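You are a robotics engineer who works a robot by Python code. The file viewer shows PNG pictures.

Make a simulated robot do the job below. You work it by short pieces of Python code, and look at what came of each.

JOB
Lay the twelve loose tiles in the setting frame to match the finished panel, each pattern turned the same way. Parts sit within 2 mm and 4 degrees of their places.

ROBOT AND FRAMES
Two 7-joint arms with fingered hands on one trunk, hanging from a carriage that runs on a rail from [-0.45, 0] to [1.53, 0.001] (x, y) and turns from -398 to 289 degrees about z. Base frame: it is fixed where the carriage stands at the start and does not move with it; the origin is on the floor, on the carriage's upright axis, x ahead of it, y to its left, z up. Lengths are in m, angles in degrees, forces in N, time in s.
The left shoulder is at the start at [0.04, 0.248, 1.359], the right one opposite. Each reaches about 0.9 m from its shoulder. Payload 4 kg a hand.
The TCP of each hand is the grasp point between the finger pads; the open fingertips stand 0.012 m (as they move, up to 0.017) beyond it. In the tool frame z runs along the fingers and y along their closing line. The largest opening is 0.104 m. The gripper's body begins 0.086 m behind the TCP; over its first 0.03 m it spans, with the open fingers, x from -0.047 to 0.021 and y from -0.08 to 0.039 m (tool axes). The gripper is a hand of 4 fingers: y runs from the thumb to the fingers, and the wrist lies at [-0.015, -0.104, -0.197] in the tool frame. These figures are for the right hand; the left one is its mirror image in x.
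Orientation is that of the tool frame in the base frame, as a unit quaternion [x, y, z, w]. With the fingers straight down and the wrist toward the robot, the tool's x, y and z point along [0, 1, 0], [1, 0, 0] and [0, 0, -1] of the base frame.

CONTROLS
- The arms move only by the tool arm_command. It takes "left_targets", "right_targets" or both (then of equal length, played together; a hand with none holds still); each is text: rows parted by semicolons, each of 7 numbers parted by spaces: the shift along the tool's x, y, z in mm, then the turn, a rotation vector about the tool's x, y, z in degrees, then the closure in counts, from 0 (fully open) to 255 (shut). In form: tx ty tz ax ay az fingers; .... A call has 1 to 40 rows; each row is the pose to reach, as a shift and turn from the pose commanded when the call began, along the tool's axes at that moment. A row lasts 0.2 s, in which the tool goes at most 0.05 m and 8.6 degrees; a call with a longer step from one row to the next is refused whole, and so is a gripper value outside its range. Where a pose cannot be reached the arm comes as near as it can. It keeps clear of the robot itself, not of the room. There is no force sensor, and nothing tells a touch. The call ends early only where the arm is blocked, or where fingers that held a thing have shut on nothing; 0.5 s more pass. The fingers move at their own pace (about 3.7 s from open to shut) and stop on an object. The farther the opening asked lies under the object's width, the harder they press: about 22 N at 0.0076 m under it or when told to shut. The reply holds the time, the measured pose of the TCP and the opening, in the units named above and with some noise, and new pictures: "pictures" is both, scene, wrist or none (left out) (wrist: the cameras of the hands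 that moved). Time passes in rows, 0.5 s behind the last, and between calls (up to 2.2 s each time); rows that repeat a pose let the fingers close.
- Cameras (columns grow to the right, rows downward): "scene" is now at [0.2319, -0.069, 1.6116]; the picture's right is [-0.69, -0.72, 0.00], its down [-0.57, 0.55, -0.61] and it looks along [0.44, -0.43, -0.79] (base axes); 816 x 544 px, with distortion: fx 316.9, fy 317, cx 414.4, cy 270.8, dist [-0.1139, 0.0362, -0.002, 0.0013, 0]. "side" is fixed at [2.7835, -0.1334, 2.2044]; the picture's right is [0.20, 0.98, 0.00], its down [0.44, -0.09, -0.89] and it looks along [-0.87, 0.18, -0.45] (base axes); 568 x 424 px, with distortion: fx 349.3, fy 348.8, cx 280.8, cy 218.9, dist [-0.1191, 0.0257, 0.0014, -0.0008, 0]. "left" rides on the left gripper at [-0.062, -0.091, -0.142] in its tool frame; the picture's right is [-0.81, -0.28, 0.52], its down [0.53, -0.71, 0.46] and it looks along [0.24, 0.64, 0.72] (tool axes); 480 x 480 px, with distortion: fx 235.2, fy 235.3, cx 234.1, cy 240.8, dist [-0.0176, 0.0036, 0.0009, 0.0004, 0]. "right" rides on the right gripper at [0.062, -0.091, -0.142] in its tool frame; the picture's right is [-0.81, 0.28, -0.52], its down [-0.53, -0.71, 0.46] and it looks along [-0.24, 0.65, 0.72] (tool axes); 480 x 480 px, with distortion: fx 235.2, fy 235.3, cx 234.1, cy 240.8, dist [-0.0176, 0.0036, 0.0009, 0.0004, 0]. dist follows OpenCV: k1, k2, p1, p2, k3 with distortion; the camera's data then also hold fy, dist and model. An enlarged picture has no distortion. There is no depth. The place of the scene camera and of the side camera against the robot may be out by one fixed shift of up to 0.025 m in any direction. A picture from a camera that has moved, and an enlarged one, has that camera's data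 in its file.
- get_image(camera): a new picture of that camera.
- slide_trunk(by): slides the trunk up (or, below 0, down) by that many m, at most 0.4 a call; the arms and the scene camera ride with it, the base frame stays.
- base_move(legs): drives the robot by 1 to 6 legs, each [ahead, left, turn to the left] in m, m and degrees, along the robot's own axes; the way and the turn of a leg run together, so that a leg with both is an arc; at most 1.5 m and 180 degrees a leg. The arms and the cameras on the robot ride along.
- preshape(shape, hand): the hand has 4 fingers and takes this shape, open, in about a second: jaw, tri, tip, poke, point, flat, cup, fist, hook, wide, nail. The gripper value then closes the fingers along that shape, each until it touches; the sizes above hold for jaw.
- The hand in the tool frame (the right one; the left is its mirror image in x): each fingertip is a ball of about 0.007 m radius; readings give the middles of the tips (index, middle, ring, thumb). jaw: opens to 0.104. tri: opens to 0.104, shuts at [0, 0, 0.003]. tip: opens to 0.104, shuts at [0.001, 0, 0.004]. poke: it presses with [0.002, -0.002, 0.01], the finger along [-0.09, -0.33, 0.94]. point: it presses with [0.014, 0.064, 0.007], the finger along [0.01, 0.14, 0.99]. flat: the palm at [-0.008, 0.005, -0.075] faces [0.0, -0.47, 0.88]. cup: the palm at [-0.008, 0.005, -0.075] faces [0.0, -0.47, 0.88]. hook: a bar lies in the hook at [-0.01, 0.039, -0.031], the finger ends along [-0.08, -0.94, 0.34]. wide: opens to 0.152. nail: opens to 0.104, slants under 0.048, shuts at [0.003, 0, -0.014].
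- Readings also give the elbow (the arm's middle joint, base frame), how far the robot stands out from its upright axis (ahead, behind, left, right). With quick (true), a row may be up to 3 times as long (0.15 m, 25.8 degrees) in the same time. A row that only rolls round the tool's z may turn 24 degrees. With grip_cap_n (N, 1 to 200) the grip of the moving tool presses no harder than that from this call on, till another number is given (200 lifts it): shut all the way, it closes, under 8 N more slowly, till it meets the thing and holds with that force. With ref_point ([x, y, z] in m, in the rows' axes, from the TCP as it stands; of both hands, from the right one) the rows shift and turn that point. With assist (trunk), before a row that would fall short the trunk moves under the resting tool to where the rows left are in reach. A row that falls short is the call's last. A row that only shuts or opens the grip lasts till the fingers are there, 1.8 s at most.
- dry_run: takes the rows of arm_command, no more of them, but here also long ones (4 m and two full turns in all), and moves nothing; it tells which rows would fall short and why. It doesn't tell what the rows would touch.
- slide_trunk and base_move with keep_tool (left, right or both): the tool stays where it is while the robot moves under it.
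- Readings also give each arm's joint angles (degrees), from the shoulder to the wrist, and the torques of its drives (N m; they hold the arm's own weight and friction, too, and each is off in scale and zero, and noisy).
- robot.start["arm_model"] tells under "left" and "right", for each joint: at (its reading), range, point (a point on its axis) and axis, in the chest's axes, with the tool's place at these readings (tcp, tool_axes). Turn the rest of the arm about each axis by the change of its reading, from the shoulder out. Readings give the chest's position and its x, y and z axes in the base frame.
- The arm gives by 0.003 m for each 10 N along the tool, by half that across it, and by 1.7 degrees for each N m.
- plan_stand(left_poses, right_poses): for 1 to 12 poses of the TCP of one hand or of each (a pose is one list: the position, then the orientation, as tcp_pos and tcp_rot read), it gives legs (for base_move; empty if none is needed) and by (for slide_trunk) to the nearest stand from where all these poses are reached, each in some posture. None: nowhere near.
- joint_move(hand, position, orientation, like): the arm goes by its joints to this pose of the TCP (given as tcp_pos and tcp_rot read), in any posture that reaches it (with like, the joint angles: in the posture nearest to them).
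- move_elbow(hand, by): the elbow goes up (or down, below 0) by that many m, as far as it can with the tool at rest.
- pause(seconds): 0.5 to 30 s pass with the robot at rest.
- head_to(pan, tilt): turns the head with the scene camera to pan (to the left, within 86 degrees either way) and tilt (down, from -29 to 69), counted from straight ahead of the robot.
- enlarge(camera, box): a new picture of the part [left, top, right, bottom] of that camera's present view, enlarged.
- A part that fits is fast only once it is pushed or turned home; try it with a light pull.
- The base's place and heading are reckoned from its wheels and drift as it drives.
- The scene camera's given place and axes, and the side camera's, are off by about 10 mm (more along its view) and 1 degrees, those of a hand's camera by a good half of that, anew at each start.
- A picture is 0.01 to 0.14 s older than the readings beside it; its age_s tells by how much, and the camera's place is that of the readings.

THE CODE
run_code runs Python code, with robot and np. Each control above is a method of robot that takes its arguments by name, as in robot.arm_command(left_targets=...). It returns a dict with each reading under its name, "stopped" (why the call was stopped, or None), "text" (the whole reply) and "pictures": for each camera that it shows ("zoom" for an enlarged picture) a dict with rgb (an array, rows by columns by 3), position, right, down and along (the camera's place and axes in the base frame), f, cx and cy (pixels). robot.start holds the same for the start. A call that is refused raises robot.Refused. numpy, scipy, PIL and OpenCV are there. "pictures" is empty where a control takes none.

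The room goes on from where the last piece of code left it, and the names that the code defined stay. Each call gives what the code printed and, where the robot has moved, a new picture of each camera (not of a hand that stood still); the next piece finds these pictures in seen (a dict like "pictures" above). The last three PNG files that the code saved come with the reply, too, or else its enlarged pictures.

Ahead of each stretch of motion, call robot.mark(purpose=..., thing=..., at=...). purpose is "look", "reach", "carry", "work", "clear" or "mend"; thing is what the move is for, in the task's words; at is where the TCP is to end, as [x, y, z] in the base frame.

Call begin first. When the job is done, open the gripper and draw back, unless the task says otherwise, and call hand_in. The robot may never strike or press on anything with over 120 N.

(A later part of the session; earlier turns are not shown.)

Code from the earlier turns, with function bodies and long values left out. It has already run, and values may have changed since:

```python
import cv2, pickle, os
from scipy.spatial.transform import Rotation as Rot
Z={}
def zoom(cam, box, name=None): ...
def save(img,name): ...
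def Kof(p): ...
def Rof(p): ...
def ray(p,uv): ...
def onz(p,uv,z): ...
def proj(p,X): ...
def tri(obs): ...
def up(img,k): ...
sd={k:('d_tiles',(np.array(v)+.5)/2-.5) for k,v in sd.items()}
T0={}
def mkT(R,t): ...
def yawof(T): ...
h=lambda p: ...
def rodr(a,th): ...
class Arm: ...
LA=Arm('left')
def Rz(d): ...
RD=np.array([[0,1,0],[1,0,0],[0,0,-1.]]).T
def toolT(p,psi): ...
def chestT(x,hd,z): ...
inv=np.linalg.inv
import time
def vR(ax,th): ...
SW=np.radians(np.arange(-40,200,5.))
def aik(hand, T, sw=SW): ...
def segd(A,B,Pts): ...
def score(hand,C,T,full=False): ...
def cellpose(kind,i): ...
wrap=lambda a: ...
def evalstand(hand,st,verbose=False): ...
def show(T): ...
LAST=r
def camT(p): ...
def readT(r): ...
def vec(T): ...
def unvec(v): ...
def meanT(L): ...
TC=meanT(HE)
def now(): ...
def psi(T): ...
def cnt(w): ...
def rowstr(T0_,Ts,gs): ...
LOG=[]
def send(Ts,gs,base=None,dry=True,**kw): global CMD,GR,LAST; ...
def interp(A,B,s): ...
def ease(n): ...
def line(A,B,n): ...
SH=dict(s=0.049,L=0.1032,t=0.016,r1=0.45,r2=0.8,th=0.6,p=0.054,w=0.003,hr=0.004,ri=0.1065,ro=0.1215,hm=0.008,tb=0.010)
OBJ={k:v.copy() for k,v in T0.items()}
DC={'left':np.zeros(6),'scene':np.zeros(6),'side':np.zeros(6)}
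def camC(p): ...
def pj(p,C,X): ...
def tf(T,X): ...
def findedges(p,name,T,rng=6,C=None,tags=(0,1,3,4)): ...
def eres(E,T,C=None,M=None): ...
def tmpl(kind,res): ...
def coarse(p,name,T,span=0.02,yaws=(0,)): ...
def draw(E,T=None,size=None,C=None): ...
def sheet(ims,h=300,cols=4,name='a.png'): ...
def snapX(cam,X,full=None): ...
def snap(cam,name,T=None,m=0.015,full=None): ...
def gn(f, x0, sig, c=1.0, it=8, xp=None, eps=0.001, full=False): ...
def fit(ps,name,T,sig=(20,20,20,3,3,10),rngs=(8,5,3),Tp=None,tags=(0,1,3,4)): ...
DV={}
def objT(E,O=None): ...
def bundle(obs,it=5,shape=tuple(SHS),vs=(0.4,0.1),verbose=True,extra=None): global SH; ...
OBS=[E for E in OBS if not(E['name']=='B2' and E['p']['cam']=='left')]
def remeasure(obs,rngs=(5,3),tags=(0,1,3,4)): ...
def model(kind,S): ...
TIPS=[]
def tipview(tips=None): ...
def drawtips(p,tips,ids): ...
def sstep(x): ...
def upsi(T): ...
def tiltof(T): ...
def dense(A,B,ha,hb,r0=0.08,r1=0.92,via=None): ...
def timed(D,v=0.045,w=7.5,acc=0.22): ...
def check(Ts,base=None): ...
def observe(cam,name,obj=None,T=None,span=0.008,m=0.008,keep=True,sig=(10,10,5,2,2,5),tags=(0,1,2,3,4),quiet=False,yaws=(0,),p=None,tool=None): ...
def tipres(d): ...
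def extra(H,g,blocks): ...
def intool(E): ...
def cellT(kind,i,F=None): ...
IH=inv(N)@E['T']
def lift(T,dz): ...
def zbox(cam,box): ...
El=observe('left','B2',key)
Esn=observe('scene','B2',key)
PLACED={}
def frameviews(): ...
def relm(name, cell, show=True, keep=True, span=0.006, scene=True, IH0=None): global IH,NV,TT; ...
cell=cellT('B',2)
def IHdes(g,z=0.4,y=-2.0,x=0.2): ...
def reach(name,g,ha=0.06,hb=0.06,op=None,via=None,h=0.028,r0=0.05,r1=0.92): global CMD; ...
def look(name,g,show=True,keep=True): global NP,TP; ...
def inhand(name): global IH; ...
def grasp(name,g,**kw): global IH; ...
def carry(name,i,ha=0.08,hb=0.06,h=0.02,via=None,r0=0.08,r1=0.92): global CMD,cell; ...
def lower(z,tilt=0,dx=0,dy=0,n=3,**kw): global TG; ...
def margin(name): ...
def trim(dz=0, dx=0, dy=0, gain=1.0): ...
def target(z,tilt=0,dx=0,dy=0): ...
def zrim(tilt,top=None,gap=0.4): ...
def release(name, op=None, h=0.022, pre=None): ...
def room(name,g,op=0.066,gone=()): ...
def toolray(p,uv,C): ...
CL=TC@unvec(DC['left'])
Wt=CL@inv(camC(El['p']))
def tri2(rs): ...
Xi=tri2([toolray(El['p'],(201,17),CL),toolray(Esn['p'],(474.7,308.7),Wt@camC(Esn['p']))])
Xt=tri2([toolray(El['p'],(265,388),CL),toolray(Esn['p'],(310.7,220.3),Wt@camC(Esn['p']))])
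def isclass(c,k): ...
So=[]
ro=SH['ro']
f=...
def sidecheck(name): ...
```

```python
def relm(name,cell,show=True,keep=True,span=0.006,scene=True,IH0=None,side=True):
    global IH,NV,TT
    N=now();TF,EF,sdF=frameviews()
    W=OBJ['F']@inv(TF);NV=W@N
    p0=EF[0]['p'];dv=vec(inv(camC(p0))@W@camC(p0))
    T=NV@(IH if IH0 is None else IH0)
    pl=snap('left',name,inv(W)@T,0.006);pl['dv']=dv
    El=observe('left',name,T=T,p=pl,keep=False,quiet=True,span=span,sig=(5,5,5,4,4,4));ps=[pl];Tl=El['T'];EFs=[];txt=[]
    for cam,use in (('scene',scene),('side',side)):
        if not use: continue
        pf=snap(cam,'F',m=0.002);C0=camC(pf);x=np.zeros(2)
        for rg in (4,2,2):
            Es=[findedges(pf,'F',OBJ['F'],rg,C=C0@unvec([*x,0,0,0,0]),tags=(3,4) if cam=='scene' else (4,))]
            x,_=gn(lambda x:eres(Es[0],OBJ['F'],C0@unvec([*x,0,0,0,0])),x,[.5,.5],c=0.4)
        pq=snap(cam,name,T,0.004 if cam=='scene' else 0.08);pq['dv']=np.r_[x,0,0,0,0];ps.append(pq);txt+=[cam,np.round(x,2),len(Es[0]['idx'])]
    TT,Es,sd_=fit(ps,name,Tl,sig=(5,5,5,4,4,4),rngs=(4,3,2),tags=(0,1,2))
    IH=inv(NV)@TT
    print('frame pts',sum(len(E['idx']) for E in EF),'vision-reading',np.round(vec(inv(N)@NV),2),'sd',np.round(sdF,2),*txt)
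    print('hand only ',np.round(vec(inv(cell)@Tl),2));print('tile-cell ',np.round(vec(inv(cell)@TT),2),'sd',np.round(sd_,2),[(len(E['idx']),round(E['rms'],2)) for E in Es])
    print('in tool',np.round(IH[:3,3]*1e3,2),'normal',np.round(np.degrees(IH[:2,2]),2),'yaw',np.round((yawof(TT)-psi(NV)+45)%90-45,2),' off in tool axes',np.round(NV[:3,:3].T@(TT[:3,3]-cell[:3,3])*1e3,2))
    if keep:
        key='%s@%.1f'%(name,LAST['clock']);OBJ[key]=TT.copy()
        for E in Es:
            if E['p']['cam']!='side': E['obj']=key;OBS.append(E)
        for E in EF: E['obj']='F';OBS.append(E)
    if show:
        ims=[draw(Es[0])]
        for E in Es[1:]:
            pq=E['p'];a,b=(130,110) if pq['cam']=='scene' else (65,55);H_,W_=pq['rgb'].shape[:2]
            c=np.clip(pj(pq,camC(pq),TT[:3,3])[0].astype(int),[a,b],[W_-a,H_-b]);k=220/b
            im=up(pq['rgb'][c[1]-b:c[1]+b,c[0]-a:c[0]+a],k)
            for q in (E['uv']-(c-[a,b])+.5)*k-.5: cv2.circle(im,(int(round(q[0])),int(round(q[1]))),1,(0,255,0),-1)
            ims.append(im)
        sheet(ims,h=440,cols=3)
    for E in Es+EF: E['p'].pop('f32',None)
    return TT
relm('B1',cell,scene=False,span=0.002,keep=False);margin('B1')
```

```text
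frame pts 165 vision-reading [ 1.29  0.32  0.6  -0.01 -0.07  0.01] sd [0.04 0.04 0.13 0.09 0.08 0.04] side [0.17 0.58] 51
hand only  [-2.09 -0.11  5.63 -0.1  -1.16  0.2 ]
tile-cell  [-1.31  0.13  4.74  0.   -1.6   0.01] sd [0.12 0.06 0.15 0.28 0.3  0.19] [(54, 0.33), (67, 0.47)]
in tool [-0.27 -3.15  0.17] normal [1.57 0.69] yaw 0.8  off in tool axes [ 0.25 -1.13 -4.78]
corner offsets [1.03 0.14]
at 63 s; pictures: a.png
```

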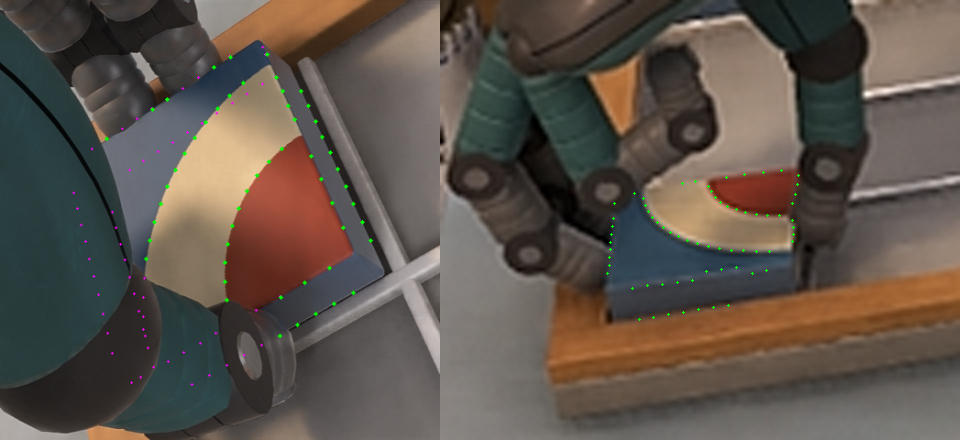

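```python
SCN=False
release('B1',pre=(-0.1,1.4,0.3,0))
for c,M,rd in LOG[::1]:
    q=np.array(rd['left_joint angles']);r_=aik('left',LA.fk(q)[0],np.radians(np.arange(-60,200,1.)));i=np.argmin(np.abs(r_[0][1]-q).sum(-1))
    print(rd['clock'],np.round(M[:3,3],3),round(upsi(M)),q,'swivel',i-60)
```

```text
t 65.2 stopped None pos [ 0.7981 -0.615   0.9153] psi -86.67 err(tool) [-0.21  1.01  0.4   0.02 -0.    0.02] w 0.0659
  q [6.6, 12.1, -14.6, 88.6, -14.2, -62.9, 44.0] elbow [0.9979, -0.2076, 1.1259] chest [0.7467, 0.0005, 1.4387]
  tips [[-9.6, 39.5, 4.4], [8.1, 39.9, 4.5], [25.0, -7.6, -55.0], [-0.1, -40.4, 3.5]]
frame pts 179 vision-reading [ 0.54  0.17 -0.21 -0.07 -0.03 -0.05] sd [0.04 0.04 0.16 0.1  0.08 0.04] side [0.11 0.59] 65
hand only  [ 0.19  0.21  0.17 -0.51  0.17 -0.04]
tile-cell  [ 0.26  0.26  0.04 -0.44  0.14 -0.03] sd [0.09 0.07 0.15 0.25 0.24 0.16] [(64, 0.28), (73, 0.27)]
in tool [-1.1  -5.28 26.96] normal [1.99 2.47] yaw 0.73  off in tool axes [ 0.26  0.26 -0.02]
release shift (tool axes) [ 0.04 -0.27  5.  ]
SEATED
15.5 [ 0.758 -0.522  1.13 ] -92 [ 45.9  50.9 -62.3 125.3  26.6 -92.9  81.2] swivel 69
19.5 [ 1.215 -0.633  0.917] -59 [ 24.5  77.1 -66.4  78.   30.8 -36.1  93.9] swivel 116
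23.3 [ 1.209 -0.63   0.882] -59 [ 23.   71.9 -66.3  72.6  26.7 -34.1  96.6] swivel 115
28.2 [ 0.635 -0.627  0.912] -176 [ 53.2  20.3 -74.7  45.2  98.4 -42.3 -60.1] swivel 74
29.4 [ 0.633 -0.624  0.896] -176 [ 51.5  19.9 -74.7  45.3  97.1 -39.  -61.1] swivel 74
30.3 [ 0.631 -0.623  0.893] -176 [ 51.   16.6 -70.2  37.7 102.7 -43.5 -69.4] swivel 70
32.2 [ 0.631 -0.624  0.917] -176 [ 53.2  21.1 -74.7  45.8 102.8 -42.4 -62.8] swivel 75
36.0 [ 0.953 -0.656  0.907] -90 [ 44.2  55.1 -80.3  83.9  19.  -55.9  74.6] swivel 94
39.5 [ 0.957 -0.657  0.881] -90 [ 42.3  52.7 -80.4  79.   16.9 -52.7  75.8] swivel 94
43.3 [ 0.62  -0.459  0.907] -175 [  58.6   33.8 -101.6   87.4   61.6  -24.7   -1.1] swivel 91
44.3 [ 0.619 -0.462  0.895] -175 [  58.3   31.9 -102.1   84.2   64.3  -25.    -2.8] swivel 91
44.8 [ 0.619 -0.461  0.895] -176 [  58.7   31.7 -102.5   83.9   66.1  -25.    -4.5] swivel 91
45.6 [ 0.621 -0.46   0.894] -176 [  56.9   33.7 -101.8   85.1   63.6  -20.5   -4.5] swivel 91
48.0 [ 0.62  -0.461  0.915] -176 [  58.5   35.5 -101.    88.8   63.4  -22.8   -3.7] swivel 91
54.6 [ 1.362 -0.421  0.914] -81 [-38.6  25.7  51.4  82.4  63.6 -43.8 -29.6] swivel 61
57.4 [ 1.361 -0.418  0.884] -81 [-36.3  25.3  49.3  78.1  63.9 -40.9 -32.8] swivel 60
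61.7 [ 0.8   -0.619  0.909] -85 [  8.2  11.7 -14.2  86.1 -12.8 -63.6  44.2] swivel 17
62.7 [ 0.797 -0.612  0.894] -87 [  6.6  11.7 -15.2  85.2 -15.3 -59.8  45.6] swivel 17
65.2 [ 0.798 -0.615  0.915] -87 [  6.6  12.1 -14.6  88.6 -14.2 -62.9  44. ] swivel 17
at 65 s; pictures: scene, left, side, a.png
```

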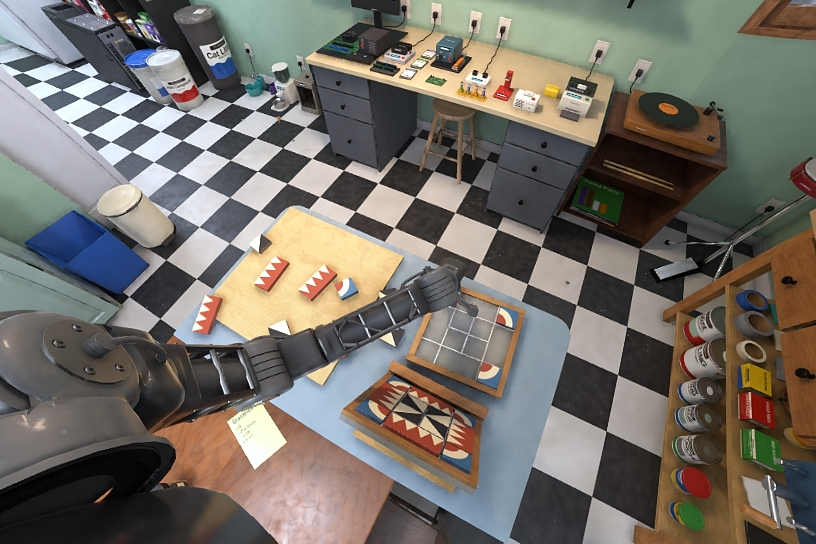

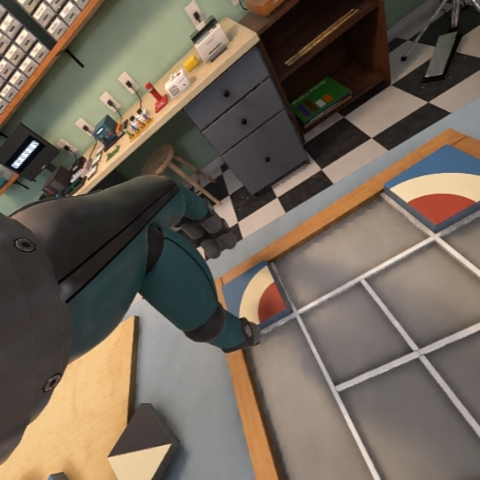

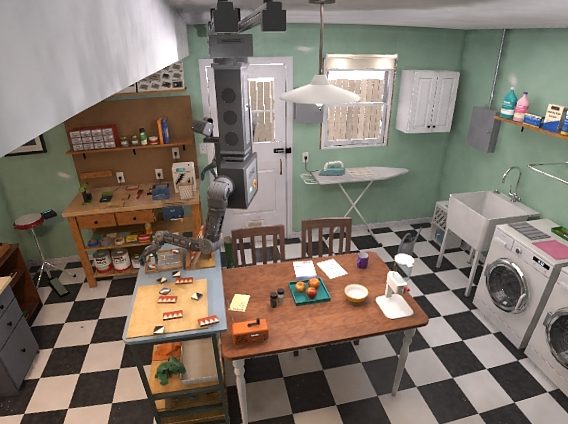

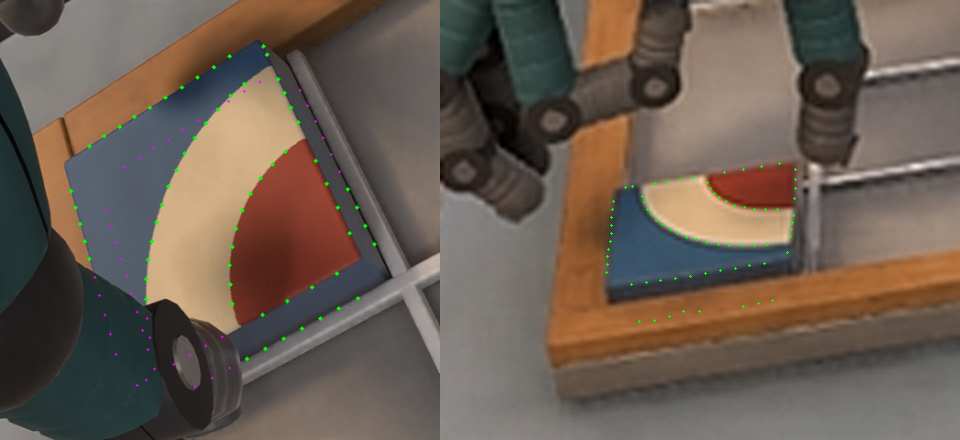

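```python
PLACED['B1']=('B',3)
def swiv(q):
    r_=aik('left',LA.fk(q)[0],np.radians(np.arange(-90,220,1.)));d=np.abs(r_[0]-q).sum(-1);return int(np.argmin(d.min(0))-90)
CH=mkT(np.array(LAST['chest axes']).T,LAST['chest position']);u_,_,v_=np.linalg.svd(CH[:3,:3]);CH[:3,:3]=u_@v_
def sim(q,D,ns=0):
    Q=[];Ci=inv(CH)
    for T in D:
        q,e,P=LA.ik(Ci@T,q,it=6);Q.append((q,e,tf(CH,P),T))
    return Q
for i,ha,hb,via,r0 in ((0,0,.06,None,.08),(2,.09,.06,None,.08),(6,.06,.06,None,.05),(8,.08,.06,None,.08),(13,.07,.07,np.array([0,-.05,0]),.05),(15,.08,.06,None,.08)):
    D=dense(LOG[i][1],LOG[i+1][1],ha,hb,r0,via=via);Q=sim(np.array(LOG[i][2]['left_joint angles']),D[::4]+[D[-1]])
    qa=np.array(LOG[i+1][2]['left_joint angles']);print(np.round(Q[-1][0]),swiv(Q[-1][0]),'actual',qa,swiv(qa))
def tri3(obs): return tri2([toolray(p,uv,camC(p)) for p,uv in obs])
Z['s_easel']['dv']=DV['scene',0]
h=lambda p:(np.array(p)+.5)/2-.5
EC={k:tri3([(Z['s_easel'],a),(Z['d_easel'],h(b))]) for k,a,b in (('hxf',(127,40),(516,306)),('hxb',(107,64),(555,318)),('lxf',(362,267),(513,62)),('lxb',(338,303),(548,74)),('hl',(393,147),(228,722)),('ll',(605,336),(249,444)))}
print(EC)
```

```text
[ 24.  77. -66.  78.  31. -36.  94.] 116 actual [ 24.5  77.1 -66.4  78.   30.8 -36.1  93.9] 116
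[ 54.  21. -76.  46.  99. -42. -59.] 75 actual [ 53.2  20.3 -74.7  45.2  98.4 -42.3 -60.1] 74
[ 44.  55. -81.  84.  19. -56.  75.] 94 actual [ 44.2  55.1 -80.3  83.9  19.  -55.9  74.6] 94
[  57.   34. -100.   87.   61.  -26.   -2.] 89 actual [  58.6   33.8 -101.6   87.4   61.6  -24.7   -1.1] 91
[ 102.  119. -147.   83.  -59.    3.  147.] 124 actual [-38.6  25.7  51.4  82.4  63.6 -43.8 -29.6] 61
[  7.  -5.   3.  86. -23. -59.  28.] -7 actual [  8.2  11.7 -14.2  86.1 -12.8 -63.6  44.2] 17
{'hxf': array([ 0.8462, -0.2326,  1.0956]), 'hxb': array([ 0.8458, -0.2162,  1.087 ]), 'lxf': array([ 0.6043, -0.2323,  1.098 ]), 'lxb': array([ 0.6016, -0.2148,  1.0877]), 'hl': array([ 0.8473, -0.3852,  0.893 ]), 'll': array([ 0.5986, -0.3846,  0.8939])}
at 65 s; pictures: none, as the robot has not moved
```

```python
# easel surface: tile face, top edge and back
EAS=np.array([[x,-0.238-t*0.243*np.sin(np.radians(27)),1.100-t*0.243*np.cos(np.radians(27))] for x in np.linspace(0.602,0.847,9) for t in np.linspace(0,0.75,7)]+[[x,-0.215,1.088] for x in np.linspace(0.602,0.847,9)])
def stats(Q):
    q=np.array([a[0] for a in Q]);m=np.minimum(q-LA.rng[:,0],LA.rng[:,1]-q);P=np.array([a[2] for a in Q])
    cl=min(segd(P[:,3],P[:,5],EAS).min(),segd(P[:,3],P[:,1],EAS).min())-0.055
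    cam=np.array([tf(a[3],TC[:3,3]) for a in Q]);cc=np.linalg.norm(cam[:,None]-EAS,axis=-1).min()-0.03
    return dict(m=int(m.min()),j=int(m.min(0).argmin()+1),cl=round(float(cl),3),cam=round(float(cc),3),e=round(float(max(a[1] for a in Q)),4),w6=int(np.abs(q[:,5]).min()))
def setsw(q,s):
    r_=aik('left',LA.fk(q)[0],np.radians([float(s)]));return r_[0][1 if q[5]<0 else 0][0]
def runplan(plan,q,T,verbose=True):
    worst=[99,9]
    for it in plan:
        n,i,g=it[:3];opt=it[3] if len(it)>3 else {}
        if 'sw0' in opt: q=setsw(q,opt['sw0'])
        G=OBJ[n]@inv(IHdes(g));Q=sim(q,dense(T,G,.06,.09,.05,via=opt.get('via'))[::7]);q=Q[-1][0];s1=stats(Q)
        if verbose: print(n,'pick',round(upsi(G)),np.round(q),'sw',swiv(q),s1)
        if 'sw1' in opt: q=setsw(q,opt['sw1'])
        T=lift(cellT(n[0],i)@inv(IHdes(g,y=-4)),0.005);Q=sim(q,dense(G,T,.08,.075,via=opt.get('via2'))[::7]);q=Q[-1][0];s2=stats(Q)
        if verbose: print('   place',round(upsi(T)),np.round(q),'sw',swiv(q),s2)
        worst=[min(worst[0],s1['m'],s2['m']),min(worst[1],s1['cl'],s2['cl'])]
    return worst
q=np.array(LAST['left_joint angles']);N=now()
KP=[('K4',0,180),('K3',1,90),('K2',2,0),('K1',3,270)]
runplan([('R3',3,270),('B3',0,180),('R4',1,90),('R2',2,90),('R1',0,270)]+KP,q,N);print()
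runplan([('R3',3,270,dict(sw0=75)),('B3',0,180),('R4',1,90),('R2',2,90),('R1',0,270)]+KP,q,N)
```

```text
R3 pick -10 [-13.   7.  24.  98. -25. -82.  82.] sw 17 {'m': 26, 'j': 6, 'cl': 0.055, 'cam': 0.202, 'e': 0.0001, 'w6': 62}
   place -176 [ 15.  39. -35.  84.  72. -52. -56.] sw 57 {'m': 25, 'j': 4, 'cl': 0.132, 'cam': 0.124, 'e': 0.0001, 'w6': 44}
B3 pick -32 [-16.  11.  11. 102. -22. -77.  76.] sw 21 {'m': 26, 'j': 4, 'cl': 0.115, 'cam': 0.122, 'e': 0.0001, 'w6': 44}
   place -176 [  8.  47. -41.  99.  66. -44. -43.] sw 64 {'m': 22, 'j': 4, 'cl': 0.115, 'cam': 0.07, 'e': 0.0001, 'w6': 41}
R4 pick -185 [-18.  72. -30. 102. 108. -34. -88.] sw 108 {'m': 30, 'j': 4, 'cl': 0.134, 'cam': 0.07, 'e': 0.0001, 'w6': 31}
   place -176 [ 31.  21. -48.  68.  62. -50. -46.] sw 46 {'m': 34, 'j': 4, 'cl': 0.116, 'cam': 0.123, 'e': 0.0001, 'w6': 32}
R2 pick -177 [ -19.   67.  -13.   48.  131.  -70. -130.] sw 112 {'m': 10, 'j': 1, 'cl': 0.116, 'cam': 0.151, 'e': 0.0001, 'w6': 41}
   place -86 [-66. 147.  44. 118. 164.  82. -46.] sw 124 {'m': 0, 'j': 1, 'cl': 0.23, 'cam': 0.162, 'e': 0.5767, 'w6': 0}
R1 pick 18 [  -7.  -11.   83.  101.  164.   61. -125.] sw 9 {'m': 0, 'j': 1, 'cl': 0.118, 'cam': 0.153, 'e': 0.5765, 'w6': 60}
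   place -86 [ -14.  -18.  -10.   99.  138.   57. -142.] sw -29 {'m': 0, 'j': 2, 'cl': -0.044, 'cam': 0.06, 'e': 0.0459, 'w6': 56}
K4 pick -180 [  74.   61. -134.   96.  161.  -11. -109.] sw 129 {'m': 0, 'j': 3, 'cl': -0.044, 'cam': 0.058, 'e': 0.3229, 'w6': 0}
   place -176 [  81.   28. -137.   81.  163.   -5.  -81.] sw 128 {'m': 0, 'j': 3, 'cl': 0.179, 'cam': 0.122, 'e': 0.0028, 'w6': 3}
K3 pick -228 [  78.   42. -139.   63.  150.  -56. -128.] sw 139 {'m': 0, 'j': 5, 'cl': 0.191, 'cam': 0.123, 'e': 0.0001, 'w6': 4}
   place -176 [  78.   27. -133.   69.  164.  -15.  -84.] sw 127 {'m': 0, 'j': 5, 'cl': 0.238, 'cam': 0.171, 'e': 0.0001, 'w6': 13}
K2 pick -125 [  98.  128. -147.  109.  146.   -6. -102.] sw 119 {'m': 0, 'j': 3, 'cl': 0.185, 'cam': 0.105, 'e': 0.3463, 'w6': 0}
   place -176 [  78.   35. -133.   74.  164.  -15.  -89.] sw 127 {'m': 0, 'j': 3, 'cl': 0.171, 'cam': 0.127, 'e': 0.3132, 'w6': 0}
K1 pick -98 [ 164.  139. -136.   49.   77.  -51.  -64.] sw 51 {'m': 0, 'j': 3, 'cl': 0.235, 'cam': 0.168, 'e': 0.4411, 'w6': 2}
   place -176 [ 162.  147. -147.  123.   46.  -68.  -44.] sw 39 {'m': 0, 'j': 2, 'cl': 0.259, 'cam': 0.119, 'e': 0.493, 'w6': 50}

R3 pick -10 [ 13.  73. -60.  98.  32. -78. 145.] sw 108 {'m': 26, 'j': 7, 'cl': 0.166, 'cam': 0.202, 'e': 0.0001, 'w6': 64}
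   place -176 [ 49.  52. -88.  84. 100. -28. -54.] sw 96 {'m': 25, 'j': 4, 'cl': 0.162, 'cam': 0.124, 'e': 0.0001, 'w6': 21}
B3 pick -32 [ 15.  67. -61. 102.  19. -78. 132.] sw 97 {'m': 26, 'j': 4, 'cl': 0.152, 'cam': 0.122, 'e': 0.0001, 'w6': 20}
   place -176 [  52.   57. -100.   99.   77.  -19.  -27.] sw 101 {'m': 22, 'j': 4, 'cl': 0.132, 'cam': 0.07, 'e': 0.0001, 'w6': 18}
R4 pick -185 [  40.   80.  -98.  102.  134.  -22. -103.] sw 126 {'m': 29, 'j': 5, 'cl': 0.14, 'cam': 0.07, 'e': 0.0001, 'w6': 18}
   place -176 [ 57.  29. -96.  68.  95. -27. -38.] sw 91 {'m': 29, 'j': 5, 'cl': 0.19, 'cam': 0.123, 'e': 0.0001, 'w6': 21}
R2 pick -177 [   7.   77.  -66.   48.  164.  -64. -141.] sw 143 {'m': 0, 'j': 5, 'cl': 0.195, 'cam': 0.151, 'e': 0.0361, 'w6': 26}
   place -86 [ 29.  23. -52.  75.   2. -65.  74.] sw 49 {'m': 0, 'j': 5, 'cl': 0.111, 'cam': 0.162, 'e': 0.0448, 'w6': 8}
R1 pick 18 [-63.  26.  34. 101.  11. -63. 124.] sw 94 {'m': 0, 'j': 1, 'cl': 0.101, 'cam': 0.153, 'e': 0.0248, 'w6': 63}
   place -86 [  3.  18. -43.  99. -20. -76.  73.] sw 22 {'m': 0, 'j': 1, 'cl': -0.014, 'cam': 0.06, 'e': 0.0021, 'w6': 63}
K4 pick -180 [ 18.  65. -62.  96.  97. -30. -67.] sw 97 {'m': 26, 'j': 4, 'cl': -0.014, 'cam': 0.058, 'e': 0.0001, 'w6': 26}
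   place -176 [ 35.  36. -65.  81.  72. -40. -37.] sw 68 {'m': 39, 'j': 4, 'cl': 0.156, 'cam': 0.122, 'e': 0.0001, 'w6': 30}
K3 pick -228 [  39.   48.  -65.   63.   97.  -78. -112.] sw 86 {'m': 36, 'j': 6, 'cl': 0.156, 'cam': 0.123, 'e': 0.0001, 'w6': 39}
   place -176 [ 39.  32. -64.  69.  81. -42. -49.] sw 68 {'m': 36, 'j': 6, 'cl': 0.178, 'cam': 0.171, 'e': 0.0001, 'w6': 42}
K2 pick -125 [ -3.  94. -85. 107. -86. -34. 158.] sw 177 {'m': 13, 'j': 7, 'cl': 0.174, 'cam': 0.105, 'e': 0.0001, 'w6': 11}
   place -176 [ 27.  35. -47.  74.  75. -49. -54.] sw 59 {'m': 13, 'j': 7, 'cl': 0.174, 'cam': 0.127, 'e': 0.0001, 'w6': 7}
K1 pick -98 [ 132.  115. -147.   58.  146.  -27.  -77.] sw 97 {'m': 0, 'j': 3, 'cl': 0.174, 'cam': 0.168, 'e': 0.2124, 'w6': 6}
   place -176 [ 162.  147. -147.  123.   46.  -68.  -44.] sw 39 {'m': 0, 'j': 2, 'cl': 0.259, 'cam': 0.119, 'e': 0.493, 'w6': 30}
at 65 s; pictures: none, as the robot has not moved
```

```python
def room(name,g,op=0.066,gone=()):
    G=OBJ[name]@inv(IHdes(g));a=op/2+0.008
    C_=[(x,a+d,0.0075) for x in(-.0083,.0088) for d in(0,.006)]+[(0,-a-d,0.009) for d in(0,.005)]
    P=tf(G,np.array([[c[0],c[1],0] for c in C_]));R=np.array([c[2] for c in C_]);o=[]
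    for k in list(T0)+['F']:
        if k==name or k in PLACED or k in gone: continue
        h=SH['ro'] if k=='F' else SH['s']/2;gg=SH['L']/2 if k[0]=='R' else h
        q=np.abs(tf(inv(OBJ[k]),P)[:,:2])-[gg,h];o.append((round(float((np.linalg.norm(np.maximum(q,0),axis=1)-R).min()*1e3),1),k))
    return sorted(o)[:2]
def under(X,occ):
    x=tf(inv(OBJ['F']),X)
    if np.abs(x[:2]).max()>SH['ri']: return 1
    for k,i in occ:
        y=np.abs(tf(inv(cellT(k,i)),X)[:2])
        if y[0]<(0.055 if k=='R' else 0.028) and y[1]<0.028: return 2
    return 0
def pcost(kind,i,g,occ):
    G=cellT(kind,i)@inv(IHdes(g,y=0));a,b=under(tf(G,[0.003,0.036,0]),occ),under(tf(G,[0.003,-0.036,0]),occ)
    return {(2,2):3,(2,1):1.7,(1,2):1.7,(2,0):0.5,(0,2):0.7}.get((a,b),0),(a,b)
def dense2(A,B,ha,hb,r0,via=None,n=22):
    s=np.linspace(0,1,n)[:,None];a,b=A[:3,3],B[:3,3];U=np.array([0,0,1.])
    P=[a,a+U*ha*0.6,a+U*ha+(b-a)*0.1,b+U*hb+(a-b)*0.1,b+U*hb*0.6,b]
    if via is not None: P[2]=P[2]+via;P[3]=P[3]+via
    X=sum(c*(1-s)**(5-i)*s**i*P[i] for i,c in enumerate((1,5,10,10,5,1)))
    u=sstep((s[:,0]-r0)/(0.92-r0));ta,tb=tiltof(A),tiltof(B);pa,pb=upsi(A),upsi(B)
    R=(Rot.from_rotvec(ta+(tb-ta)*u[:,None])*Rot.from_euler('z',(pa+(pb-pa)*u)[:,None],degrees=True)).as_matrix()@RD
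    return [mkT(r,x) for r,x in zip(R,X)]
def expand(st):
    cost,plan,q,T=st;used=[p[0] for p in plan];occ=list(PLACED.values())+[(p[0][0],p[1]) for p in plan];out=[]
    for n in T0:
        if n in PLACED or n in used: continue
        for g in ((90,270) if n[0]=='R' else (0,90,180,270)):
            G=OBJ[n]@inv(IHdes(g))
            if not -240<upsi(G)<60 or room(n,g,0.062,used)[0][0]<3: continue
            cs=[]
            for i in range(4):
                if (n[0],i) in occ: continue
                P_=lift(cellT(n[0],i)@inv(IHdes(g,y=-4)),0.005)
                if -180<upsi(P_)<-80: cs.append((i,P_))
            if not cs: continue
            key=(tuple(np.round(q/5)),n,g)
            if key not in CACHE:
                Q=sim(q,dense2(T,G,.06,.09,.05));CACHE[key]=(Q[-1][0],stats(Q))
            q1,s1=CACHE[key]
            if s1['m']<12 or s1['cl']<0.025 or s1['e']>1e-3 or s1['w6']<10: continue
            for i,P_ in cs:
                key=(tuple(np.round(q1/5)),n,g,i)
                if key not in CACHE:
                    Q=sim(q1,dense2(G,P_,.08,.075,.08));CACHE[key]=(Q[-1][0],stats(Q))
                q2,s2=CACHE[key]
                if s2['m']<12 or s2['cl']<0.025 or s2['e']>1e-3 or s2['w6']<10: continue
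                c,ab=pcost(n[0],i,g,occ);m=min(s1['m'],s2['m'])
                out.append((cost+c+max(0,25-m)*0.06+(0.2 if upsi(P_)>-100 else 0),plan+[(n,i,g,round(upsi(G)),round(upsi(P_)),ab,m,min(s1['cl'],s2['cl']))],q2,P_))
    return out
CACHE={};t0=time.time()
BEAM=[(0,[],q,N)];L1=expand(BEAM[0]);print(time.time()-t0)
for s in L1: print(round(s[0],2),s[1],swiv(s[2]))
```

```text
1.4789202213287354
0.0 [('K1', 2, 0, -8, -176, (0, 0), 33, 0.055)] 49
0.54 [('K1', 3, 270, -98, -176, (0, 0), 16, 0.055)] 50
0.0 [('K3', 1, 90, -228, -176, (0, 0), 25, 0.055)] 42
0.0 [('K3', 0, 180, -138, -176, (0, 0), 34, 0.055)] 41
0.0 [('K3', 3, 270, -48, -176, (0, 0), 31, 0.041)] 50
0.0 [('K4', 0, 180, -180, -176, (0, 0), 34, 0.055)] 44
0.06 [('K4', 3, 270, -90, -176, (0, 0), 24, 0.04)] 55
0.36 [('R2', 1, 90, -177, -176, (1, 0), 19, 0.055)] 41
0.56 [('R2', 2, 90, -177, -86, (1, 0), 19, 0.041)] 19
0.06 [('R2', 3, 270, 3, -176, (0, 1), 24, 0.055)] 60
0.0 [('R3', 3, 270, -10, -176, (0, 1), 25, 0.055)] 59
0.0 [('R4', 1, 90, -185, -176, (1, 0), 30, 0.055)] 40
0.2 [('R4', 2, 90, -185, -86, (1, 0), 28, 0.027)] 14
at 65 s; pictures: none, as the robot has not moved
```

```python
# first: how can the border cell next to the easel be served?
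for n,g in (('R1',270),('R3',270),('R2',270),('R4',270)):
    G=OBJ[n]@inv(IHdes(g));P_=lift(cellT('R',0)@inv(IHdes(g,y=-4)),0.005)
    for s in (60,80,100,120,140):
        r_=aik('left',inv(CH)@G,np.radians([float(s)]));q1=r_[0][1][0]
        if np.minimum(q1-LA.rng[:,0],LA.rng[:,1]-q1).min()<0: print(n,s,'limit',np.round(q1));continue
        Q=sim(q1,dense2(G,P_,.08,.075,.08));print(n,s,np.round(q1),'elbow',np.round(Q[0][2][3],2),'->',swiv(Q[-1][0]),stats(Q))
P_=lift(cellT('R',0)@inv(IHdes(270,y=-4)),0.005)
qq,m,cl,E=score('left',CH,P_,True)
print([(int(np.degrees(s)),round(float(c),3),int(mm)) for s,c,mm in zip(SW,cl,m[1])][10:36:2])
```

```text
R1 60 [-44.   6.  49. 101.   0. -66.  96.] elbow [1.09 0.05 1.19] -> -1 {'m': 11, 'j': 4, 'cl': -0.047, 'cam': 0.06, 'e': 0.0, 'w6': 65}
R1 80 [-55.  17.  39. 101.   7. -65. 112.] elbow [1.16 0.06 1.25] -> 17 {'m': 5, 'j': 1, 'cl': -0.025, 'cam': 0.06, 'e': 0.0001, 'w6': 64}
R1 100 [-65.  30.  31. 101.  13. -62. 129.] elbow [1.21 0.03 1.3 ] -> 24 {'m': 0, 'j': 1, 'cl': -0.011, 'cam': 0.06, 'e': 0.006, 'w6': 62}
R1 120 limit [-75.  44.  25. 101.  18. -58. 145.]
R1 140 limit [-85.  59.  21. 101.  22. -53. 162.]
R3 60 [-21.  40.  -1.  98.   3. -88. 112.] elbow [ 1.18 -0.14  1.19] -> 32 {'m': 19, 'j': 6, 'cl': 0.005, 'cam': 0.06, 'e': 0.0, 'w6': 78}
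R3 80 [-17.  55. -16.  98.  16. -86. 127.] elbow [ 1.22 -0.19  1.25] -> 41 {'m': 19, 'j': 6, 'cl': 0.022, 'cam': 0.06, 'e': 0.0, 'w6': 79}
R3 100 [ -1.  69. -42.  98.  28. -81. 140.] elbow [ 1.23 -0.25  1.3 ] -> 52 {'m': 19, 'j': 6, 'cl': 0.04, 'cam': 0.06, 'e': 0.0, 'w6': 80}
R3 120 [  47.   74. -101.   98.   39.  -73.  153.] elbow [ 1.22 -0.31  1.35] -> 85 {'m': 19, 'j': 7, 'cl': 0.044, 'cam': 0.06, 'e': 0.0, 'w6': 72}
R3 140 limit [  84.   65. -148.   98.   48.  -62.  164.]
R2 60 [-29.  33.  22.  91.   3. -82. 103.] elbow [ 1.18 -0.1   1.19] -> 25 {'m': 21, 'j': 4, 'cl': -0.009, 'cam': 0.06, 'e': 0.0, 'w6': 76}
R2 80 [-34.  48.  12.  91.  15. -79. 117.] elbow [ 1.23 -0.12  1.24] -> 34 {'m': 21, 'j': 4, 'cl': 0.009, 'cam': 0.06, 'e': 0.0, 'w6': 78}
R2 100 [-37.  62.   1.  91.  27. -74. 130.] elbow [ 1.26 -0.16  1.3 ] -> 40 {'m': 21, 'j': 1, 'cl': 0.019, 'cam': 0.06, 'e': 0.0, 'w6': 74}
R2 120 [-30.  77. -20.  91.  38. -67. 142.] elbow [ 1.26 -0.22  1.35] -> 42 {'m': 21, 'j': 6, 'cl': 0.023, 'cam': 0.06, 'e': 0.0001, 'w6': 66}
R2 140 [  61.   84. -123.   91.   47.  -58.  154.] elbow [ 1.25 -0.28  1.39] -> 96 {'m': 18, 'j': 7, 'cl': 0.044, 'cam': 0.06, 'e': 0.0, 'w6': 57}
R4 60 [  -4.   47.  -41.  110.   13. -107.  150.] elbow [ 1.17 -0.21  1.2 ] -> 54 {'m': 2, 'j': 6, 'cl': 0.043, 'cam': 0.06, 'e': 0.0, 'w6': 80}
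R4 80 [  18.   57.  -69.  110.   29. -101.  165.] elbow [ 1.18 -0.29  1.25] -> 71 {'m': 6, 'j': 6, 'cl': 0.044, 'cam': 0.06, 'e': 0.0, 'w6': 80}
R4 100 limit [  50.   57. -107.  110.   43.  -91.  177.]
R4 120 limit [  74.   48. -137.  110.   55.  -80. -172.]
R4 140 limit [  86.   34. -156.  110.   65.  -66. -164.]
[(10, -0.039, 33), (20, -0.018, 39), (29, 0.002, 36), (40, 0.02, 35), (50, 0.037, 34), (59, 0.044, 34), (70, 0.044, 34), (80, 0.044, 35), (90, 0.044, 34), (100, 0.044, 24), (110, 0.044, 15), (119, 0.044, 7), (130, 0.044, 0)]
at 65 s; pictures: none, as the robot has not moved
```

```python
def expand2(st):
    out=expand(st);cost,plan,q,T=st;used=[p[0] for p in plan];occ=list(PLACED.values())+[(p[0][0],p[1]) for p in plan]
    if ('R',0) not in occ:
        for n in ('R3','R2'):
            if n in used or room(n,270,0.062,used)[0][0]<3: continue
            G=OBJ[n]@inv(IHdes(270));key=(tuple(np.round(q/5)),n,270);q1,s1=CACHE[key]
            if s1['m']<12 or s1['cl']<0.025 or s1['e']>1e-3 or s1['w6']<10: continue
            for s in ((108,120) if n=='R3' else (135,)):
                key=(n,s)
                P_=lift(cellT('R',0)@inv(IHdes(270,y=-4)),0.005)
                if key not in CACHE:
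                    Q=sim(setsw(q1,s),dense2(G,P_,.08,.075,.08));CACHE[key]=(Q[-1][0],stats(Q))
                q2,s2=CACHE[key];c,ab=pcost('R',0,270,occ)
                out.append((cost+c+0.4,plan+[(n,0,270,'elbow',s,ab,s2['m'],s2['cl'])],q2,P_))
    return out
from functools import lru_cache
ALLC=[(k,i) for k in 'BRK' for i in range(4)]
PG={(k,i):[g for g in ((90,270) if k=='R' else (0,90,180,270)) if -180<upsi(cellT(k,i)@inv(IHdes(g)))<-80] for k,i in ALLC}
NB={}
for (k,i),gs in PG.items():
    for g in gs:
        G=cellT(k,i)@inv(IHdes(g,y=0));NB[k,i,g]=[next((c for c in ALLC if c!=(k,i) and under(tf(G,[0.003,s*0.036,0]),[c])==2),None) for s in (1,-1)]
@lru_cache(None)
def togo(occ):
    best=0 if len(occ)==12 else 99
    for c in ALLC:
        if c in occ: continue
        cc=min({(2,2):3,(2,1):1.7,(1,2):1.7,(2,0):0.5,(0,2):0.7}.get(tuple(1 if nb is None else 2*(nb in occ) for nb in NB[c+(g,)]),0) for g in PG[c] if not(c==('B',0) and g!=180))
        best=min(best,cc+(0.8 if c==('R',0) else 0)+togo(occ|{c}))
    return best
t0=time.time();BEAM=[(0,[],q,N)]
for lev in range(9):
    nx=[s for b_ in BEAM for s in expand2(b_)]
    def hv(s):
        used={p[0] for p in s[1]};occ=frozenset(list(PLACED.values())+[(p[0][0],p[1]) for p in s[1]])
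        bad=('R1' not in used and ('R',3) in occ) or (('R',0) not in occ and {'R2','R3'}<=used)
        return s[0]+togo(occ)+9*bad+0.5*len({'R1','K2','K1','R2'}-used)
    nx.sort(key=hv);seen_=set();BEAM=[]
    for s in nx:
        k=(frozenset(p[0] for p in s[1]),frozenset((p[0][0],p[1]) for p in s[1]),swiv(s[2])//20)
        if k not in seen_: seen_.add(k);BEAM.append(s)
        if len(BEAM)>=14: break
    print(lev,len(nx),round(time.time()-t0))
    if not BEAM: break
    LB=BEAM
for s in LB[:3]:
    print(round(s[0],2))
    for p in s[1]: print('   ',p)
```

```text
0 16 0
1 156 13
2 122 20
3 96 24
4 76 27
5 52 29
6 47 31
7 17 32
8 0 32
4.46
    ('R2', 2, 90, -177, -86, (1, 0), 19, 0.041)
    ('K4', 0, 180, -180, -176, (0, 0), 31, 0.041)
    ('R4', 1, 90, -185, -176, (1, 0), 32, 0.119)
    ('K3', 1, 90, -228, -176, (2, 0), 29, 0.117)
    ('K1', 2, 0, -8, -176, (2, 0), 25, 0.146)
    ('R3', 0, 270, 'elbow', 108, (0, 1), 21, 0.044)
    ('B3', 0, 180, -32, -176, (2, 1), 22, 0.044)
    ('K2', 3, 270, -215, -176, (2, 0), 23, 0.14)
4.66
    ('R2', 2, 90, -177, -86, (1, 0), 19, 0.041)
    ('K1', 2, 0, -8, -176, (0, 0), 31, 0.041)
    ('R4', 1, 90, -185, -176, (1, 0), 34, 0.116)
    ('R3', 0, 270, 'elbow', 108, (0, 1), 21, 0.044)
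    ('B3', 0, 180, -32, -176, (2, 1), 22, 0.044)
    ('K4', 1, 180, -180, -86, (2, 0), 34, 0.115)
    ('K3', 0, 180, -138, -176, (2, 0), 36, 0.115)
    ('K2', 3, 270, -215, -176, (2, 0), 23, 0.182)
6.86
    ('R2', 2, 90, -177, -86, (1, 0), 19, 0.041)
    ('K1', 2, 0, -8, -176, (0, 0), 31, 0.041)
    ('R4', 1, 90, -185, -176, (1, 0), 34, 0.116)
    ('R3', 0, 270, 'elbow', 108, (0, 1), 21, 0.044)
    ('B3', 0, 180, -32, -176, (2, 1), 22, 0.044)
    ('K2', 3, 270, -215, -176, (0, 0), 23, 0.14)
    ('K3', 1, 180, -138, -86, (2, 0), 36, 0.13)
    ('K4', 0, 270, -90, -86, (2, 2), 25, 0.044)
at 65 s; pictures: none, as the robot has not moved
```

```python
print([(op,room('B3',180,op)) for op in (0.056,0.058,0.062)],[(g,room('B3',g,0.062)) for g in (0,90,270)])
V=np.array([0,-0.16,0])
for plan in ([('R1',3,270,dict(via=V*.5,via2=V)),('B3',0,180),('R3',0,270,dict(sw1=112)),('R4',1,90),('R2',2,90),('K4',0,180),('K3',1,90),('K1',2,0),('K2',3,270)],
             [('R2',2,90),('R1',3,270,dict(via=V*.5,via2=V)),('B3',0,180),('R3',0,270,dict(sw1=112)),('R4',1,90),('K4',0,180),('K3',1,90),('K1',2,0),('K2',3,270)],
             [('R2',2,90),('B3',0,180),('R3',0,270,dict(sw1=110)),('R4',1,90),('K4',0,180),('K3',1,90),('K2',3,270),('K1',2,0),('R1',3,270,dict(via=V,via2=V))],
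             [('R2',2,90),('R4',1,90),('K4',0,180),('K3',1,90),('K2',3,270),('K1',2,0),('R1',3,270,dict(via=V,via2=V)),('B3',0,180),('R3',0,270,dict(sw1=110))]):
    print(runplan(plan,q,N));print()
```

```text
74.] sw 49 {'m': 0, 'j': 5, 'cl': 0.111, 'cam': 0.162, 'e': 0.0447, 'w6': 8}
K4 pick -180 [ 28.  66. -75.  96. 103. -26. -68.] sw 103 {'m': 37, 'j': 4, 'cl': 0.111, 'cam': 0.116, 'e': 0.0001, 'w6': 23}
   place -176 [ 43.  38. -77.  81.  77. -34. -34.] sw 77 {'m': 39, 'j': 4, 'cl': 0.169, 'cam': 0.122, 'e': 0.0001, 'w6': 25}
K3 pick -228 [  44.   49.  -75.   63.  103.  -74. -113.] sw 93 {'m': 39, 'j': 6, 'cl': 0.169, 'cam': 0.123, 'e': 0.0001, 'w6': 33}
   place -176 [ 46.  34. -75.  69.  88. -37. -48.] sw 77 {'m': 39, 'j': 6, 'cl': 0.193, 'cam': 0.171, 'e': 0.0001, 'w6': 36}
K1 pick -8 [  2.  79. -55.  68.  46. -46. 123.] sw 131 {'m': 32, 'j': 4, 'cl': 0.193, 'cam': 0.145, 'e': 0.0001, 'w6': 30}
   place -176 [ 42.  42. -72.  74.  91. -37. -52.] sw 80 {'m': 33, 'j': 4, 'cl': 0.206, 'cam': 0.158, 'e': 0.0001, 'w6': 25}
K2 pick -215 [  14.   89.  -81.   93.  140.  -45. -146.] sw 147 {'m': 23, 'j': 5, 'cl': 0.206, 'cam': 0.166, 'e': 0.0001, 'w6': 37}
   place -176 [ 37.  46. -72.  86.  79. -34. -40.] sw 79 {'m': 23, 'j': 5, 'cl': 0.175, 'cam': 0.119, 'e': 0.0001, 'w6': 34}
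[0, 0.044]

R2 pick -177 [ -20.   58.    8.   48.  110.  -78. -126.] sw 90 {'m': 20, 'j': 1, 'cl': 0.055, 'cam': 0.172, 'e': 0.0001, 'w6': 31}
   place -86 [ 17.   7. -23.  75. -16. -63.  53.] sw 16 {'m': 22, 'j': 1, 'cl': 0.033, 'cam': 0.162, 'e': 0.0001, 'w6': 26}
R1 pick 18 [-42.   4.  51. 101.  -1. -66.  94.] sw 57 {'m': 23, 'j': 1, 'cl': 0.033, 'cam': 0.195, 'e': 0.0001, 'w6': 62}
   place -176 [ 22.  45. -48.  84.  79. -45. -54.] sw 68 {'m': 20, 'j': 1, 'cl': 0.19, 'cam': 0.142, 'e': 0.0001, 'w6': 31}
B3 pick -32 [-18.  29.  -2. 102. -10. -81.  92.] sw 44 {'m': 26, 'j': 4, 'cl': 0.149, 'cam': 0.122, 'e': 0.0001, 'w6': 36}
   place -176 [ 17.  52. -55.  99.  70. -37. -39.] sw 75 {'m': 22, 'j': 4, 'cl': 0.132, 'cam': 0.07, 'e': 0.0001, 'w6': 34}
R3 pick -10 [-20.  28.   8.  98.  -7. -88. 102.] sw 45 {'m': 20, 'j': 4, 'cl': 0.126, 'cam': 0.067, 'e': 0.0001, 'w6': 33}
   place -86 [ 39.  33. -88.  99.   6. -81. 106.] sw 68 {'m': 22, 'j': 6, 'cl': 0.044, 'cam': 0.06, 'e': 0.0001, 'w6': 76}
R4 pick -185 [  64.   78. -125.  102.  148.  -19. -113.] sw 132 {'m': 0, 'j': 3, 'cl': 0.044, 'cam': 0.04, 'e': 0.0029, 'w6': 5}
   place -176 [  73.   23. -124.   68.  131.  -14.  -54.] sw 117 {'m': 7, 'j': 3, 'cl': 0.19, 'cam': 0.123, 'e': 0.0001, 'w6': 7}
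K4 pick -180 [  62.   65. -118.   96.  133.  -14.  -86.] sw 121 {'m': 10, 'j': 3, 'cl': 0.179, 'cam': 0.125, 'e': 0.0001, 'w6': 8}
   place -176 [  77.   31. -131.   81.  128.   -7.  -51.] sw 122 {'m': 6, 'j': 3, 'cl': 0.179, 'cam': 0.122, 'e': 0.0001, 'w6': 5}
K3 pick -228 [  68.   48. -118.   63.  132.  -61. -120.] sw 123 {'m': 14, 'j': 3, 'cl': 0.191, 'cam': 0.123, 'e': 0.0001, 'w6': 6}
   place -176 [  71.   31. -120.   69.  134.  -18.  -63.] sw 114 {'m': 24, 'j': 3, 'cl': 0.232, 'cam': 0.171, 'e': 0.0001, 'w6': 17}
K1 pick -8 [ 170.  147. -139.   70.  164.   65. -113.] sw 38 {'m': 0, 'j': 1, 'cl': 0.206, 'cam': 0.145, 'e': 0.3656, 'w6': 0}
   place -176 [  77.   36. -131.   74.  159.  -15.  -86.] sw 125 {'m': 0, 'j': 1, 'cl': 0.217, 'cam': 0.158, 'e': 0.572, 'w6': 0}
K2 pick -215 [  79.   89. -147.   93.  142.  -44. -147.] sw 149 {'m': 0, 'j': 3, 'cl': 0.234, 'cam': 0.166, 'e': 0.0014, 'w6': 14}
   place -176 [  77.   39. -131.   86.  134.   -7.  -62.] sw 122 {'m': 0, 'j': 3, 'cl': 0.187, 'cam': 0.119, 'e': 0.0001, 'w6': 6}
[0, 0.033]

R2 pick -177 [ -20.   58.    8.   48.  110.  -78. -126.] sw 90 {'m': 20, 'j': 1, 'cl': 0.055, 'cam': 0.172, 'e': 0.0001, 'w6': 31}
   place -86 [ 17.   7. -23.  75. -16. -63.  53.] sw 16 {'m': 22, 'j': 1, 'cl': 0.033, 'cam': 0.162, 'e': 0.0001, 'w6': 26}
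B3 pick -32 [-17.  14.   9. 102. -20. -78.  79.] sw 25 {'m': 29, 'j': 6, 'cl': 0.033, 'cam': 0.203, 'e': 0.0001, 'w6': 62}
   place -176 [  9.  48. -44.  99.  67. -43. -42.] sw 67 {'m': 22, 'j': 4, 'cl': 0.123, 'cam': 0.07, 'e': 0.0001, 'w6': 39}
R3 pick -10 [-16.  13.  19.  98. -20. -85.  88.] sw 25 {'m': 20, 'j': 4, 'cl': 0.126, 'cam': 0.067, 'e': 0.0001, 'w6': 38}
   place -86 [ 36.  33. -84.  99.   4. -81. 104.] sw 65 {'m': 21, 'j': 6, 'cl': 0.044, 'cam': 0.06, 'e': 0.0001, 'w6': 76}
R4 pick -185 [  60.   79. -120.  102.  145.  -19. -111.] sw 131 {'m': 13, 'j': 3, 'cl': 0.044, 'cam': 0.04, 'e': 0.0001, 'w6': 8}
   place -176 [  70.   25. -119.   68.  120.  -16.  -47.] sw 111 {'m': 13, 'j': 3, 'cl': 0.19, 'cam': 0.123, 'e': 0.0001, 'w6': 10}
K4 pick -180 [  59.   65. -114.   96.  128.  -15.  -83.] sw 119 {'m': 15, 'j': 3, 'cl': 0.179, 'cam': 0.125, 'e': 0.0001, 'w6': 10}
   place -176 [  74.   33. -126.   81.  115.  -10.  -41.] sw 117 {'m': 11, 'j': 3, 'cl': 0.179, 'cam': 0.122, 'e': 0.0001, 'w6': 7}
K3 pick -228 [  65.   49. -112.   63.  127.  -63. -119.] sw 118 {'m': 19, 'j': 3, 'cl': 0.191, 'cam': 0.123, 'e': 0.0001, 'w6': 9}
   place -176 [  68.   33. -114.   69.  125.  -20.  -58.] sw 109 {'m': 30, 'j': 3, 'cl': 0.229, 'cam': 0.171, 'e': 0.0001, 'w6': 19}
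K2 pick -215 [  60.   89. -128.   93.  141.  -44. -147.] sw 148 {'m': 19, 'j': 3, 'cl': 0.224, 'cam': 0.158, 'e': 0.0001, 'w6': 19}
   place -176 [  70.   43. -120.   86.  109.  -12.  -44.] sw 113 {'m': 19, 'j': 3, 'cl': 0.187, 'cam': 0.119, 'e': 0.0001, 'w6': 11}
K1 pick -8 [ 170.  147. -139.   70.  164.   65. -113.] sw 38 {'m': 0, 'j': 1, 'cl': 0.183, 'cam': 0.111, 'e': 0.3531, 'w6': 2}
   place -176 [  77.   36. -131.   74.  159.  -15.  -86.] sw 125 {'m': 0, 'j': 1, 'cl': 0.217, 'cam': 0.158, 'e': 0.572, 'w6': 0}
R1 pick 18 [ 119.  147. -146.  108.  164.   68.  -57.] sw 88 {'m': 0, 'j': 2, 'cl': 0.179, 'cam': 0.151, 'e': 0.2521, 'w6': 1}
   place -176 [  78.   45. -132.   84.  156.  -12.  -88.] sw 126 {'m': 0, 'j': 2, 'cl': 0.205, 'cam': 0.142, 'e': 0.2553, 'w6': 0}
[0, 0.033]

R2 pick -177 [ -20.   58.    8.   48.  110.  -78. -126.] sw 90 {'m': 20, 'j': 1, 'cl': 0.055, 'cam': 0.172, 'e': 0.0001, 'w6': 31}
   place -86 [ 17.   7. -23.  75. -16. -63.  53.] sw 16 {'m': 22, 'j': 1, 'cl': 0.033, 'cam': 0.162, 'e': 0.0001, 'w6': 26}
R4 pick -185 [-23.  70. -24. 102. 104. -37. -86.] sw 104 {'m': 30, 'j': 2, 'cl': 0.033, 'cam': 0.111, 'e': 0.0001, 'w6': 28}
   place -176 [ 30.  19. -45.  68.  61. -51. -46.] sw 43 {'m': 34, 'j': 4, 'cl': 0.11, 'cam': 0.123, 'e': 0.0001, 'w6': 35}
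K4 pick -180 [ -3.  55. -32.  96.  84. -43. -66.] sw 78 {'m': 40, 'j': 4, 'cl': 0.11, 'cam': 0.125, 'e': 0.0001, 'w6': 43}
   place -176 [ 22.  28. -44.  81.  61. -51. -44.] sw 48 {'m': 39, 'j': 4, 'cl': 0.121, 'cam': 0.122, 'e': 0.0001, 'w6': 43}
K3 pick -228 [  29.   44.  -46.   63.   84.  -85. -112.] sw 71 {'m': 28, 'j': 6, 'cl': 0.121, 'cam': 0.123, 'e': 0.0001, 'w6': 51}
   place -176 [ 29.  25. -43.  69.  67. -52. -53.] sw 48 {'m': 28, 'j': 6, 'cl': 0.14, 'cam': 0.171, 'e': 0.0001, 'w6': 52}
K2 pick -215 [ -32.   89.  -35.   93.  139.  -45. -145.] sw 146 {'m': 17, 'j': 5, 'cl': 0.14, 'cam': 0.158, 'e': 0.0001, 'w6': 39}
   place -176 [ 17.  35. -40.  86.  65. -51. -48.] sw 52 {'m': 17, 'j': 5, 'cl': 0.14, 'cam': 0.119, 'e': 0.0001, 'w6': 37}
K1 pick -8 [-11.  32.  35.  68.  -3. -64.  73.] sw 42 {'m': 28, 'j': 4, 'cl': 0.14, 'cam': 0.111, 'e': 0.0001, 'w6': 42}
   place -176 [ 24.  32. -39.  74.  70. -53. -56.] sw 52 {'m': 32, 'j': 1, 'cl': 0.16, 'cam': 0.158, 'e': 0.0001, 'w6': 42}
R1 pick 18 [-37.   0.  56. 101.  -4. -66.  87.] sw 48 {'m': 23, 'j': 2, 'cl': 0.16, 'cam': 0.151, 'e': 0.0001, 'w6': 43}
   place -176 [ 19.  43. -43.  84.  77. -48. -54.] sw 64 {'m': 23, 'j': 2, 'cl': 0.185, 'cam': 0.142, 'e': 0.0001, 'w6': 34}
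B3 pick -32 [-18.  22.   4. 102. -15. -80.  85.] sw 34 {'m': 26, 'j': 4, 'cl': 0.137, 'cam': 0.122, 'e': 0.0001, 'w6': 39}
   place -176 [ 13.  50. -50.  99.  68. -40. -40.] sw 71 {'m': 22, 'j': 4, 'cl': 0.132, 'cam': 0.07, 'e': 0.0001, 'w6': 36}
R3 pick -10 [-18.  20.  14.  98. -14. -87.  94.] sw 35 {'m': 20, 'j': 4, 'cl': 0.126, 'cam': 0.067, 'e': 0.0001, 'w6': 35}
   place -86 [ 36.  33. -84.  99.   4. -81. 104.] sw 65 {'m': 21, 'j': 6, 'cl': 0.044, 'cam': 0.06, 'e': 0.0001, 'w6': 76}
[17, 0.033]
at 65 s; pictures: none, as the robot has not moved
```

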